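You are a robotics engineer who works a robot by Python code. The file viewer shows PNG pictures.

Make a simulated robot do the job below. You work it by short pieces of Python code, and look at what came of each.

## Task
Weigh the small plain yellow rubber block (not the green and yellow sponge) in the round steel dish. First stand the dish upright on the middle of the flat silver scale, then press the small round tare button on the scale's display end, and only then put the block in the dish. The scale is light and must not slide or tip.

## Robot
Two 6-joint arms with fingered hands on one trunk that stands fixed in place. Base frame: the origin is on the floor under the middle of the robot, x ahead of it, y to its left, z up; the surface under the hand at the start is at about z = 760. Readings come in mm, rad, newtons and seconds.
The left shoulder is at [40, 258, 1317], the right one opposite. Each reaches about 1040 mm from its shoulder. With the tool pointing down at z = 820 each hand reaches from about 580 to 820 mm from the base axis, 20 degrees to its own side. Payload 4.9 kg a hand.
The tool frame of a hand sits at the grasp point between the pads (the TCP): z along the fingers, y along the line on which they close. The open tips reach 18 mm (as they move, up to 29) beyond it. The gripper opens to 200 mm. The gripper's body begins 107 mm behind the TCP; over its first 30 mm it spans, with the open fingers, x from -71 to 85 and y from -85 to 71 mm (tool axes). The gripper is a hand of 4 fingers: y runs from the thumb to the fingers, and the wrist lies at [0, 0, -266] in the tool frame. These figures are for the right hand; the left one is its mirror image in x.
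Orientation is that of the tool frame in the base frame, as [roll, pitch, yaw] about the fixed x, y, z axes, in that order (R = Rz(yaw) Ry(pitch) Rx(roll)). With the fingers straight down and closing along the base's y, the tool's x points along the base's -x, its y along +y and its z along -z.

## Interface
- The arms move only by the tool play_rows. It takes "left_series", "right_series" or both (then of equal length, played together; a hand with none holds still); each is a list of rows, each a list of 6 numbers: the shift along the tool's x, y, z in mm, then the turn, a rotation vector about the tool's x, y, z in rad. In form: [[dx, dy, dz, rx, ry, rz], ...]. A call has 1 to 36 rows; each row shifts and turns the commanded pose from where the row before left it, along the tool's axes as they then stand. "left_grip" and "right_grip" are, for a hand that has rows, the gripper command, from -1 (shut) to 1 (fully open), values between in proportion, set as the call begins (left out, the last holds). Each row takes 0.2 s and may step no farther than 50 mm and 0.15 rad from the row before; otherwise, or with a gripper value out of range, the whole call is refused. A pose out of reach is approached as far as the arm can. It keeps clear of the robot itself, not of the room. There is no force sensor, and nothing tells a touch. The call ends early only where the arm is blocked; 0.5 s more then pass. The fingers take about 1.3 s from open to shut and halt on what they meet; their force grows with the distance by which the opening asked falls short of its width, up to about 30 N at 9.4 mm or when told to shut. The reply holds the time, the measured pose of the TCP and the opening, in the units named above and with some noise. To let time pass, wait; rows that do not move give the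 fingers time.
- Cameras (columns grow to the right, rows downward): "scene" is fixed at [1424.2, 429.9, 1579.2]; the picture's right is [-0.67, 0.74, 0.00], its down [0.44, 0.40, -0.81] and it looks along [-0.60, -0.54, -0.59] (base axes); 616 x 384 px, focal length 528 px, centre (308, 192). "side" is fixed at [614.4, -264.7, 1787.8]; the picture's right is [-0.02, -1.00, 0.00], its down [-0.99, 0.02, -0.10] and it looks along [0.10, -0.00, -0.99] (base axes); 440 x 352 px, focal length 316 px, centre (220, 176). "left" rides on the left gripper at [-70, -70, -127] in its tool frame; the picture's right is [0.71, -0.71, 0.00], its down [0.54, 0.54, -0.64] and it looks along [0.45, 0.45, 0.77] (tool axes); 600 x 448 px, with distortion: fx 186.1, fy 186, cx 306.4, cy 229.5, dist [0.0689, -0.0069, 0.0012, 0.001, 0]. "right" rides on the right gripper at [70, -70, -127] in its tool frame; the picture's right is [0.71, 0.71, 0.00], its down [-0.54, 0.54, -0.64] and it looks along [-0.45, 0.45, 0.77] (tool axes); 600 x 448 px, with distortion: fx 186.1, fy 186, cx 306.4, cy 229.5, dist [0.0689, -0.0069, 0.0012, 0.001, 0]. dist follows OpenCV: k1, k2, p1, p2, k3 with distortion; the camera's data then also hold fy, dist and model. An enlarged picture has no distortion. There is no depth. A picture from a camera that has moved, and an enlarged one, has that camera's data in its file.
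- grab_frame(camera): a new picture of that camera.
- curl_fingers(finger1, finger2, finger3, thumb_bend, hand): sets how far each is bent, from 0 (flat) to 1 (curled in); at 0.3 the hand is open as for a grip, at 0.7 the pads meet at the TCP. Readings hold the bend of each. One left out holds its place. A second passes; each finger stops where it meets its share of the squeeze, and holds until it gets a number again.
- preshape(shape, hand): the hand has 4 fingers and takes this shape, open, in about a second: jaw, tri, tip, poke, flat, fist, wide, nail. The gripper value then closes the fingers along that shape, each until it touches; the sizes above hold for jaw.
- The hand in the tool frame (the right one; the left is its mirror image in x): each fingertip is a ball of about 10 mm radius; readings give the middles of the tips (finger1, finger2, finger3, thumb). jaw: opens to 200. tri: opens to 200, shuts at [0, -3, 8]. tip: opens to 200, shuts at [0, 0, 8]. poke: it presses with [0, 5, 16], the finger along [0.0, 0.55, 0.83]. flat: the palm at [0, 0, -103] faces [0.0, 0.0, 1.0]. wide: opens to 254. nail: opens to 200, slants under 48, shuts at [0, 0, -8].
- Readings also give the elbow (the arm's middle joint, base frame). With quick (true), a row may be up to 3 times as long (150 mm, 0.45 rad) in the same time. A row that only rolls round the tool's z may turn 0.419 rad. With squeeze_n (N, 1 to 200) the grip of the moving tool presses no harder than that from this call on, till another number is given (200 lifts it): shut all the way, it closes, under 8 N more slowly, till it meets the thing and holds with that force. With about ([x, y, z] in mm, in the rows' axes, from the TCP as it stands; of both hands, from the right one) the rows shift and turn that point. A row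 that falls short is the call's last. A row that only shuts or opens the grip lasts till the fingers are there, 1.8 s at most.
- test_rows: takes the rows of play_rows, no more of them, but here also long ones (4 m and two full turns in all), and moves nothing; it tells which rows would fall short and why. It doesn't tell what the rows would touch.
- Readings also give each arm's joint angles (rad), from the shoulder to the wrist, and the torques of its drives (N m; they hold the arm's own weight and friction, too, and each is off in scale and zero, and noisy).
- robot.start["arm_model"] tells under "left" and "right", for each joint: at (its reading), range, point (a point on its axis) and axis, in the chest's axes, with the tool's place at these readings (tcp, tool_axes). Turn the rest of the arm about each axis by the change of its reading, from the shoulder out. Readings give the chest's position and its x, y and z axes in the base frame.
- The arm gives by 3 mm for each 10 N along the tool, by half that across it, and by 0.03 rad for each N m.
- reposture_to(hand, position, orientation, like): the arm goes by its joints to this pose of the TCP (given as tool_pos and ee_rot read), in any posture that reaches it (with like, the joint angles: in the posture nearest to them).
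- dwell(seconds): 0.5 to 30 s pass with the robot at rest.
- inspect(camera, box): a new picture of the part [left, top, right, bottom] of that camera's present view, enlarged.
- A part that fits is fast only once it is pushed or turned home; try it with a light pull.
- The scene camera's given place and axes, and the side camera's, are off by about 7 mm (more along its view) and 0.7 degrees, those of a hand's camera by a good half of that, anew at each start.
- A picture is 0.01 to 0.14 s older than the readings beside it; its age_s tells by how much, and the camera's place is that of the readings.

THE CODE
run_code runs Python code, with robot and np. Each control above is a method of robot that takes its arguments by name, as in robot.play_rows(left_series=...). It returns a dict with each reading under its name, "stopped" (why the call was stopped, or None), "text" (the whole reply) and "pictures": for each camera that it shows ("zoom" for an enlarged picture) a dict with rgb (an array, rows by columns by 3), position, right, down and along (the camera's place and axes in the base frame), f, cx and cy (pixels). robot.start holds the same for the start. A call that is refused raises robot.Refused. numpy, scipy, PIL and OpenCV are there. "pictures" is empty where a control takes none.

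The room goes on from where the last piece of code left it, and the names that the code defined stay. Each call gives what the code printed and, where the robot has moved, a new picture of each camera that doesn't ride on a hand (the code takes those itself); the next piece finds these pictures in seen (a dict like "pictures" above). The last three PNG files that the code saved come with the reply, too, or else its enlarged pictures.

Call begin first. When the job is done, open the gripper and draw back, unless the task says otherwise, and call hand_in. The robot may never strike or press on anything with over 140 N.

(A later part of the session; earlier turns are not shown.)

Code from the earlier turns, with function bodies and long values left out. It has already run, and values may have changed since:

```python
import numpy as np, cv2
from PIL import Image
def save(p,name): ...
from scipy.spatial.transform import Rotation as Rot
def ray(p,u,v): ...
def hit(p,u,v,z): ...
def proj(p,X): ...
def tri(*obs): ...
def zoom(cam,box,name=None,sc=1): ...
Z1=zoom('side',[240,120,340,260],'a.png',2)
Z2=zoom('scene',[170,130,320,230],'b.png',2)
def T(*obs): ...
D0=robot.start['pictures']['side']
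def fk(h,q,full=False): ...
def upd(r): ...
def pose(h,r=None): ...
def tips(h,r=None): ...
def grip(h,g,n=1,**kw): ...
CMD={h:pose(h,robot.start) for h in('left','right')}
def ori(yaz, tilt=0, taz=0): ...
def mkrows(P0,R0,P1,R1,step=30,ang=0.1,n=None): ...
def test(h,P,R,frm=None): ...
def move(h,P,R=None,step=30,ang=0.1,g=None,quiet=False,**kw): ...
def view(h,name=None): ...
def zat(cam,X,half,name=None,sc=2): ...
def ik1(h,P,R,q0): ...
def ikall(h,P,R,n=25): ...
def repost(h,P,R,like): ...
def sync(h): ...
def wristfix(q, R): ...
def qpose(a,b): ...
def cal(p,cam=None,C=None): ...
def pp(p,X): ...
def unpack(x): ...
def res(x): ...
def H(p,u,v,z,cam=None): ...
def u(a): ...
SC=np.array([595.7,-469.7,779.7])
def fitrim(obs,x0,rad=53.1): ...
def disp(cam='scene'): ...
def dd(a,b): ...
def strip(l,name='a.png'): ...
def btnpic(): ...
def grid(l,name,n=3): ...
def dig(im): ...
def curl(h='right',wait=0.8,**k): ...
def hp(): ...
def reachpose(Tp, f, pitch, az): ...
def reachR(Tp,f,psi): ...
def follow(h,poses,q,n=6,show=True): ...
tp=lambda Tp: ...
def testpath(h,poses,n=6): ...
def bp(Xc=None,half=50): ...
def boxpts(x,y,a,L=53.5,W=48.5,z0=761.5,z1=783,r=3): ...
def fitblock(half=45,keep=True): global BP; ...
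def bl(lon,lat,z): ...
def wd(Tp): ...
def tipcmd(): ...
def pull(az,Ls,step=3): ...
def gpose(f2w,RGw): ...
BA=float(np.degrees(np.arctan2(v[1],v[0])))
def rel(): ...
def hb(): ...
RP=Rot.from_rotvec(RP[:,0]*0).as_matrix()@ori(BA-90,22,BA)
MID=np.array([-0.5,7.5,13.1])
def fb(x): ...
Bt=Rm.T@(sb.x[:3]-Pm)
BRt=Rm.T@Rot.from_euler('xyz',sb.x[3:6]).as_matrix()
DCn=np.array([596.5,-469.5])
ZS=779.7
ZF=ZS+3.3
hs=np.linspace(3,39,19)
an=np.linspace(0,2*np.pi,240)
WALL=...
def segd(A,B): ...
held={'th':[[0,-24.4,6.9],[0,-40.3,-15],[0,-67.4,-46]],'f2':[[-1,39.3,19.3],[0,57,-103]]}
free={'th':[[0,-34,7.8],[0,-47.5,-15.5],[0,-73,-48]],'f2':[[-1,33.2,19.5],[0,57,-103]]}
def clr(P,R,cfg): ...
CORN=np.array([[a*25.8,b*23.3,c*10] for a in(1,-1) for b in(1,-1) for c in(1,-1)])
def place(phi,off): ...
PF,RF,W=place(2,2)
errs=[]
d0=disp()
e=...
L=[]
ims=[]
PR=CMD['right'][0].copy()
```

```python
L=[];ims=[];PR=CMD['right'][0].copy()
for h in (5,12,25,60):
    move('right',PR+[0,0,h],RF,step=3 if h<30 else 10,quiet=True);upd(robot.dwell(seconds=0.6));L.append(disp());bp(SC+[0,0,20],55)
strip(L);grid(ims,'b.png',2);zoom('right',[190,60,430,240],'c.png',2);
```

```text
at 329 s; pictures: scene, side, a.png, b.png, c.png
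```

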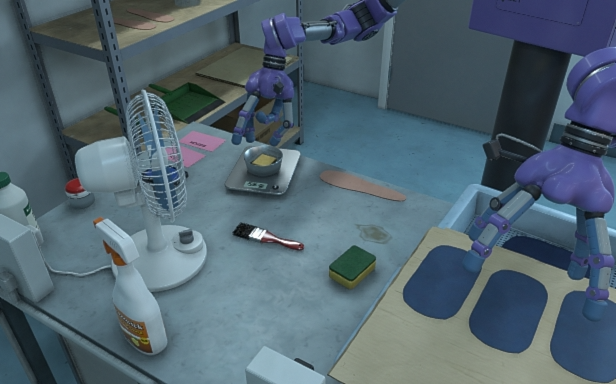

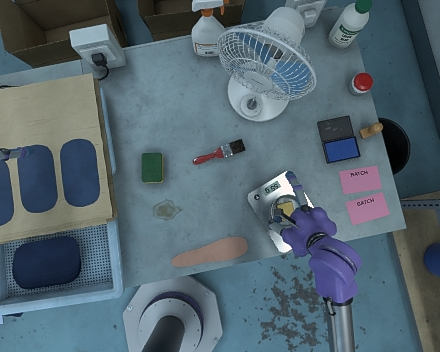

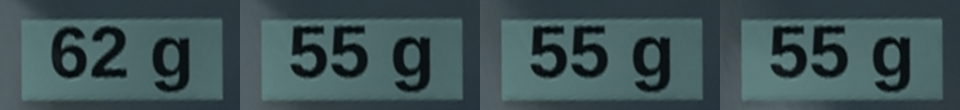

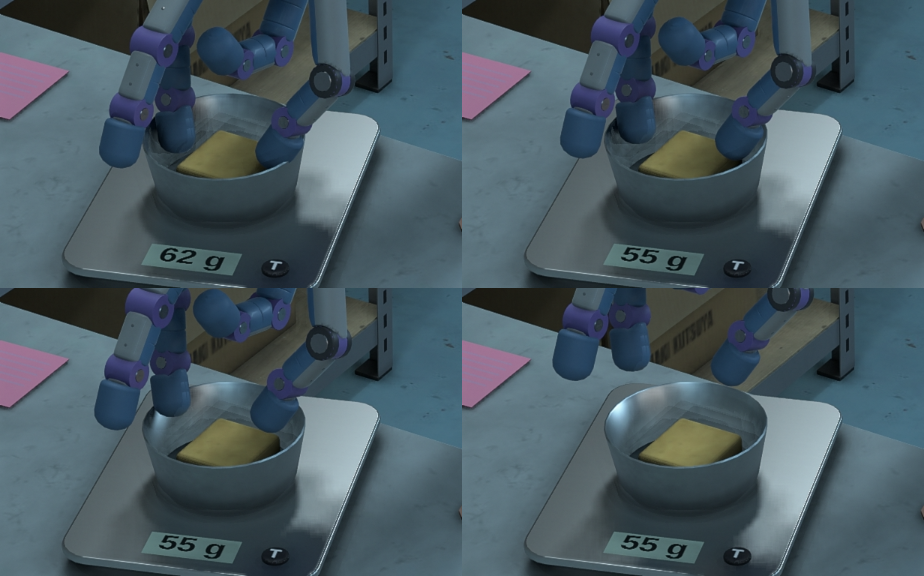

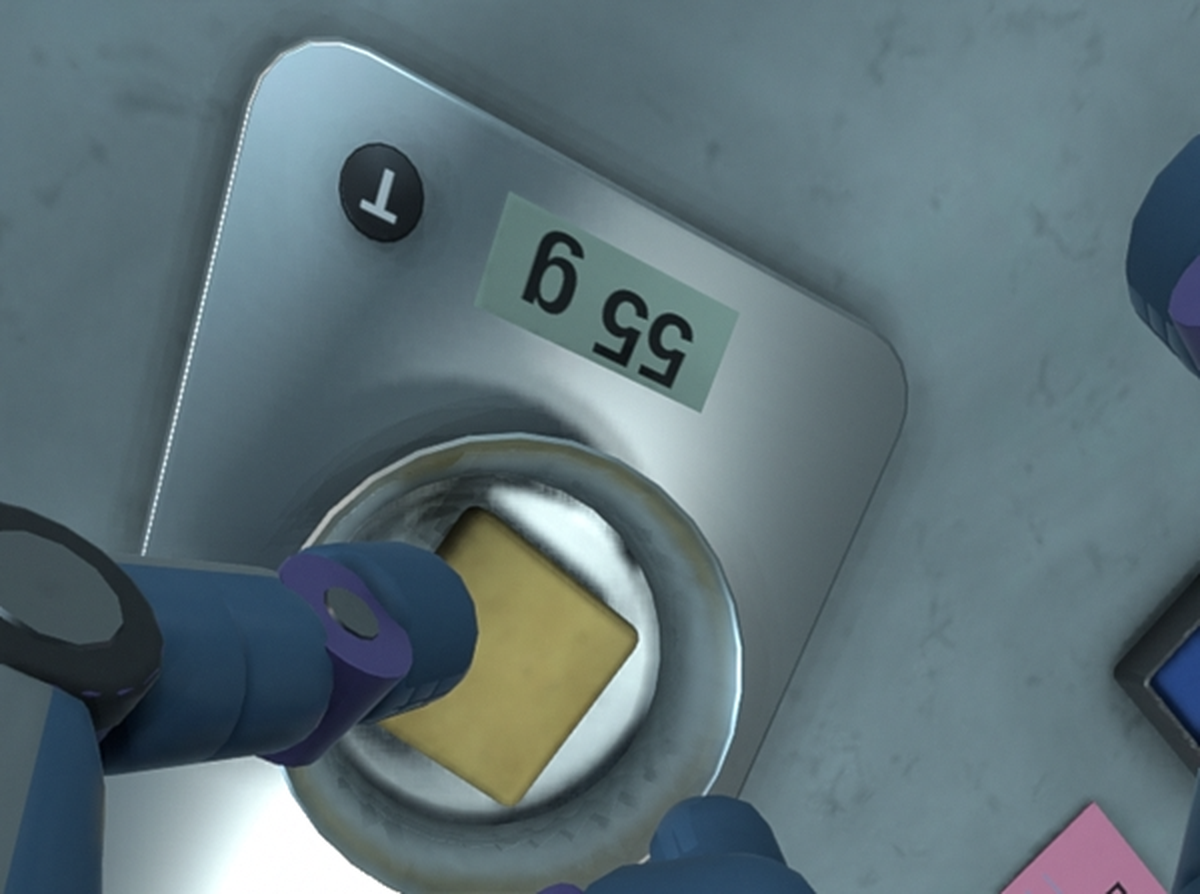

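```python
move('right',PR+[0,0,130],RF,step=20)
Pe=np.array([620,-230,990.]);Re=ori(-70,28,5)
t=testpath('right',[(Pe,Re)],12);print(t)
if t.startswith('every'): move('right',Pe,Re,step=25)
upd(robot.preshape(shape='jaw',hand='right'));r=grip('right',1,squeeze_n=200);r=upd(robot.dwell(seconds=3));print(r['right_finger_gap'],tips('right'))
K1=zoom('side',[240,120,340,260],'a.png',2);K2=zoom('scene',[170,130,320,230],'b.png',2);K1['cam']='side';K2['cam']='scene'
Sn=robot.grab_frame(camera='side')['pictures']['side']
a=np.asarray(D0['rgb']).astype(np.uint8);b=np.asarray(Sn['rgb']).astype(np.uint8)
df=np.clip(np.abs(cv2.GaussianBlur(a,(0,0),.8).astype(int)-cv2.GaussianBlur(b,(0,0),.8))*4,0,255).astype(np.uint8)
Image.fromarray(np.hstack([a,b,df])).save('c.png')
```

```text
right [ 594.1 -470.6  949.8] err [ 1.9  1.  -2.5] 0.0043 q [0.176, 0.869, 0.0, 1.815, 1.508, -1.827, 2.192]
every row is in reach
right [ 618.5 -230.8  990. ] err [-1.5 -0.8  0. ] 0.004 q [0.309, -0.072, 0.0, 2.026, 0.843, -2.342, 2.08]
199.7 [[ 712.9 -193.5 1033.5]
 [ 656.8 -334.5  996.2]
 [ 532.5 -267.2  932.9]
 [ 587.  -127.3  969.7]]
at 337 s; pictures: scene, side, a.png, b.png, c.png
```

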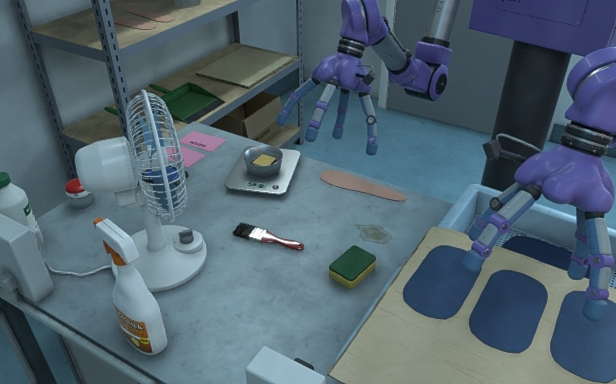

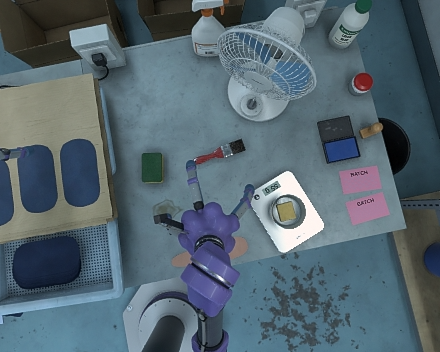

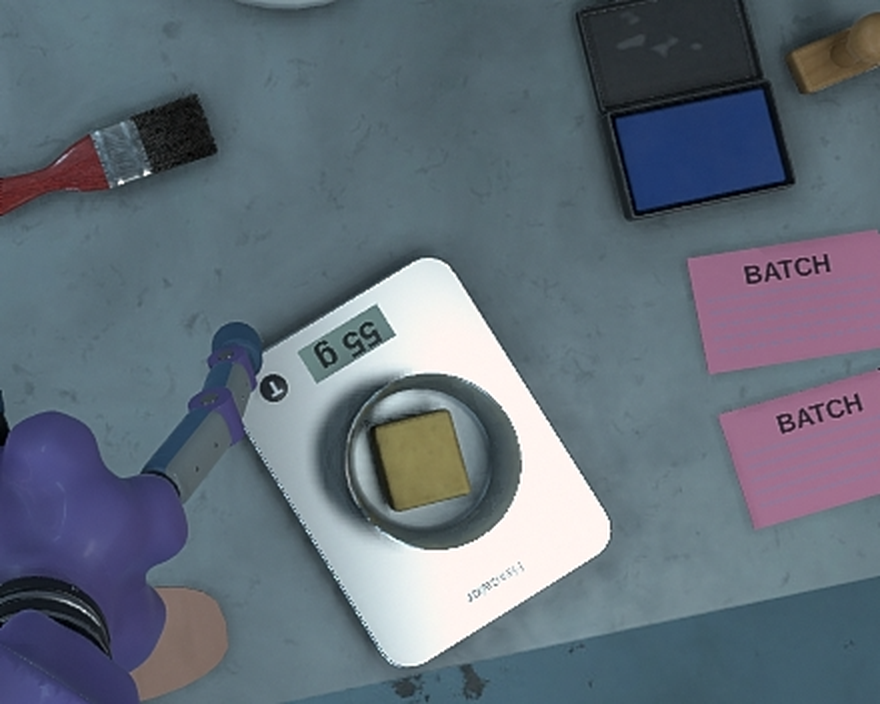

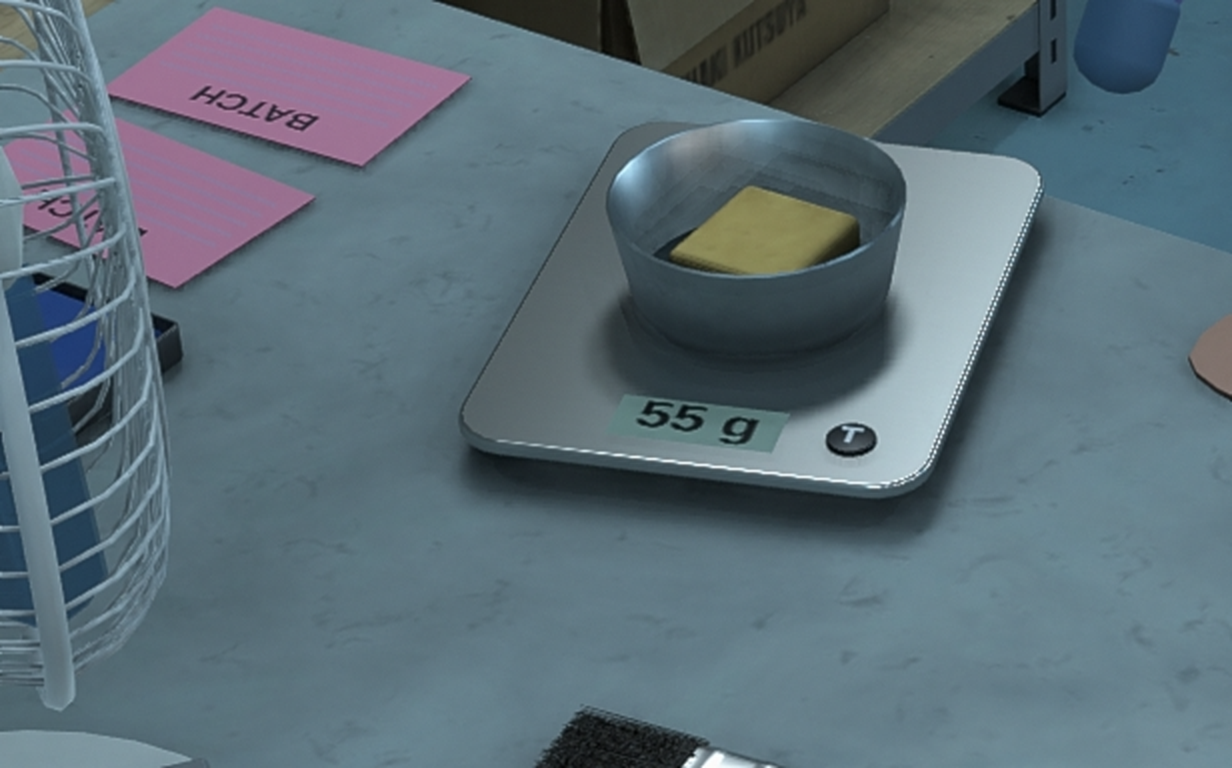

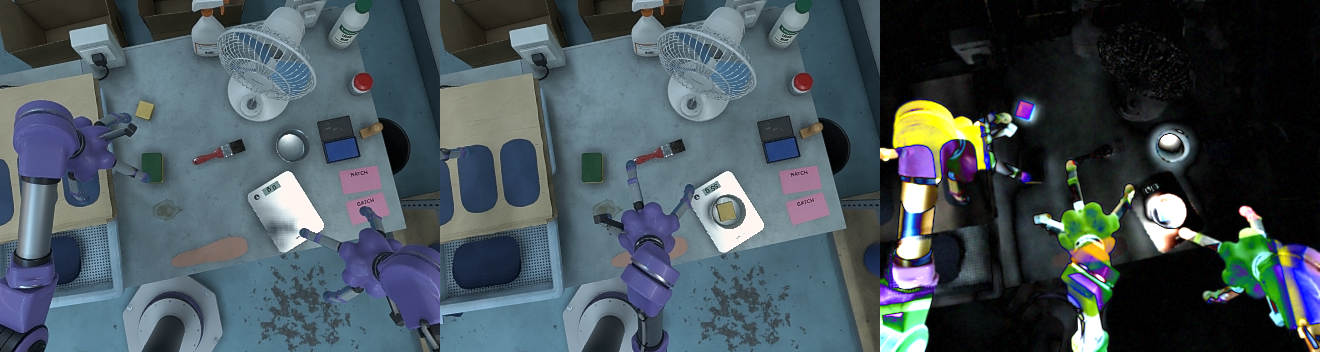

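```python
cr,nn=fitrim([(K1,[(346,460),(372,398),(433,373),(496,399),(521,460),(495,524),(435,549),(372,523)]),
(K2,[(607,205),(640,155),(700,127),(770,119),(850,135),(906,190),(870,245),(800,271),(735,276),(660,259)])],[596,-470,819,0,0])
print('offset from middle',(cr[:2]-SC[:2]).round(1), 'button now',T((cal(K1),273.5,388),(cal(K2),851,437)),'at start',T((cal(Z1),273.5,388),(cal(Z2),851,437)))
```

```text
rim [ 595.4 -471.3  817.8] n [-0.014  0.003  1.   ] tilt 0.8 rms 0.43
offset from middle [-0.3 -1.6] button now (array([ 642.4, -379.4,  780.4]), [0.4, 0.4]) at start (array([ 642.4, -379.4,  780.4]), [0.4, 0.4])
at 337 s; pictures: none, as the robot has not moved
```

Request:
hand_in()

```text
Handed in.
```

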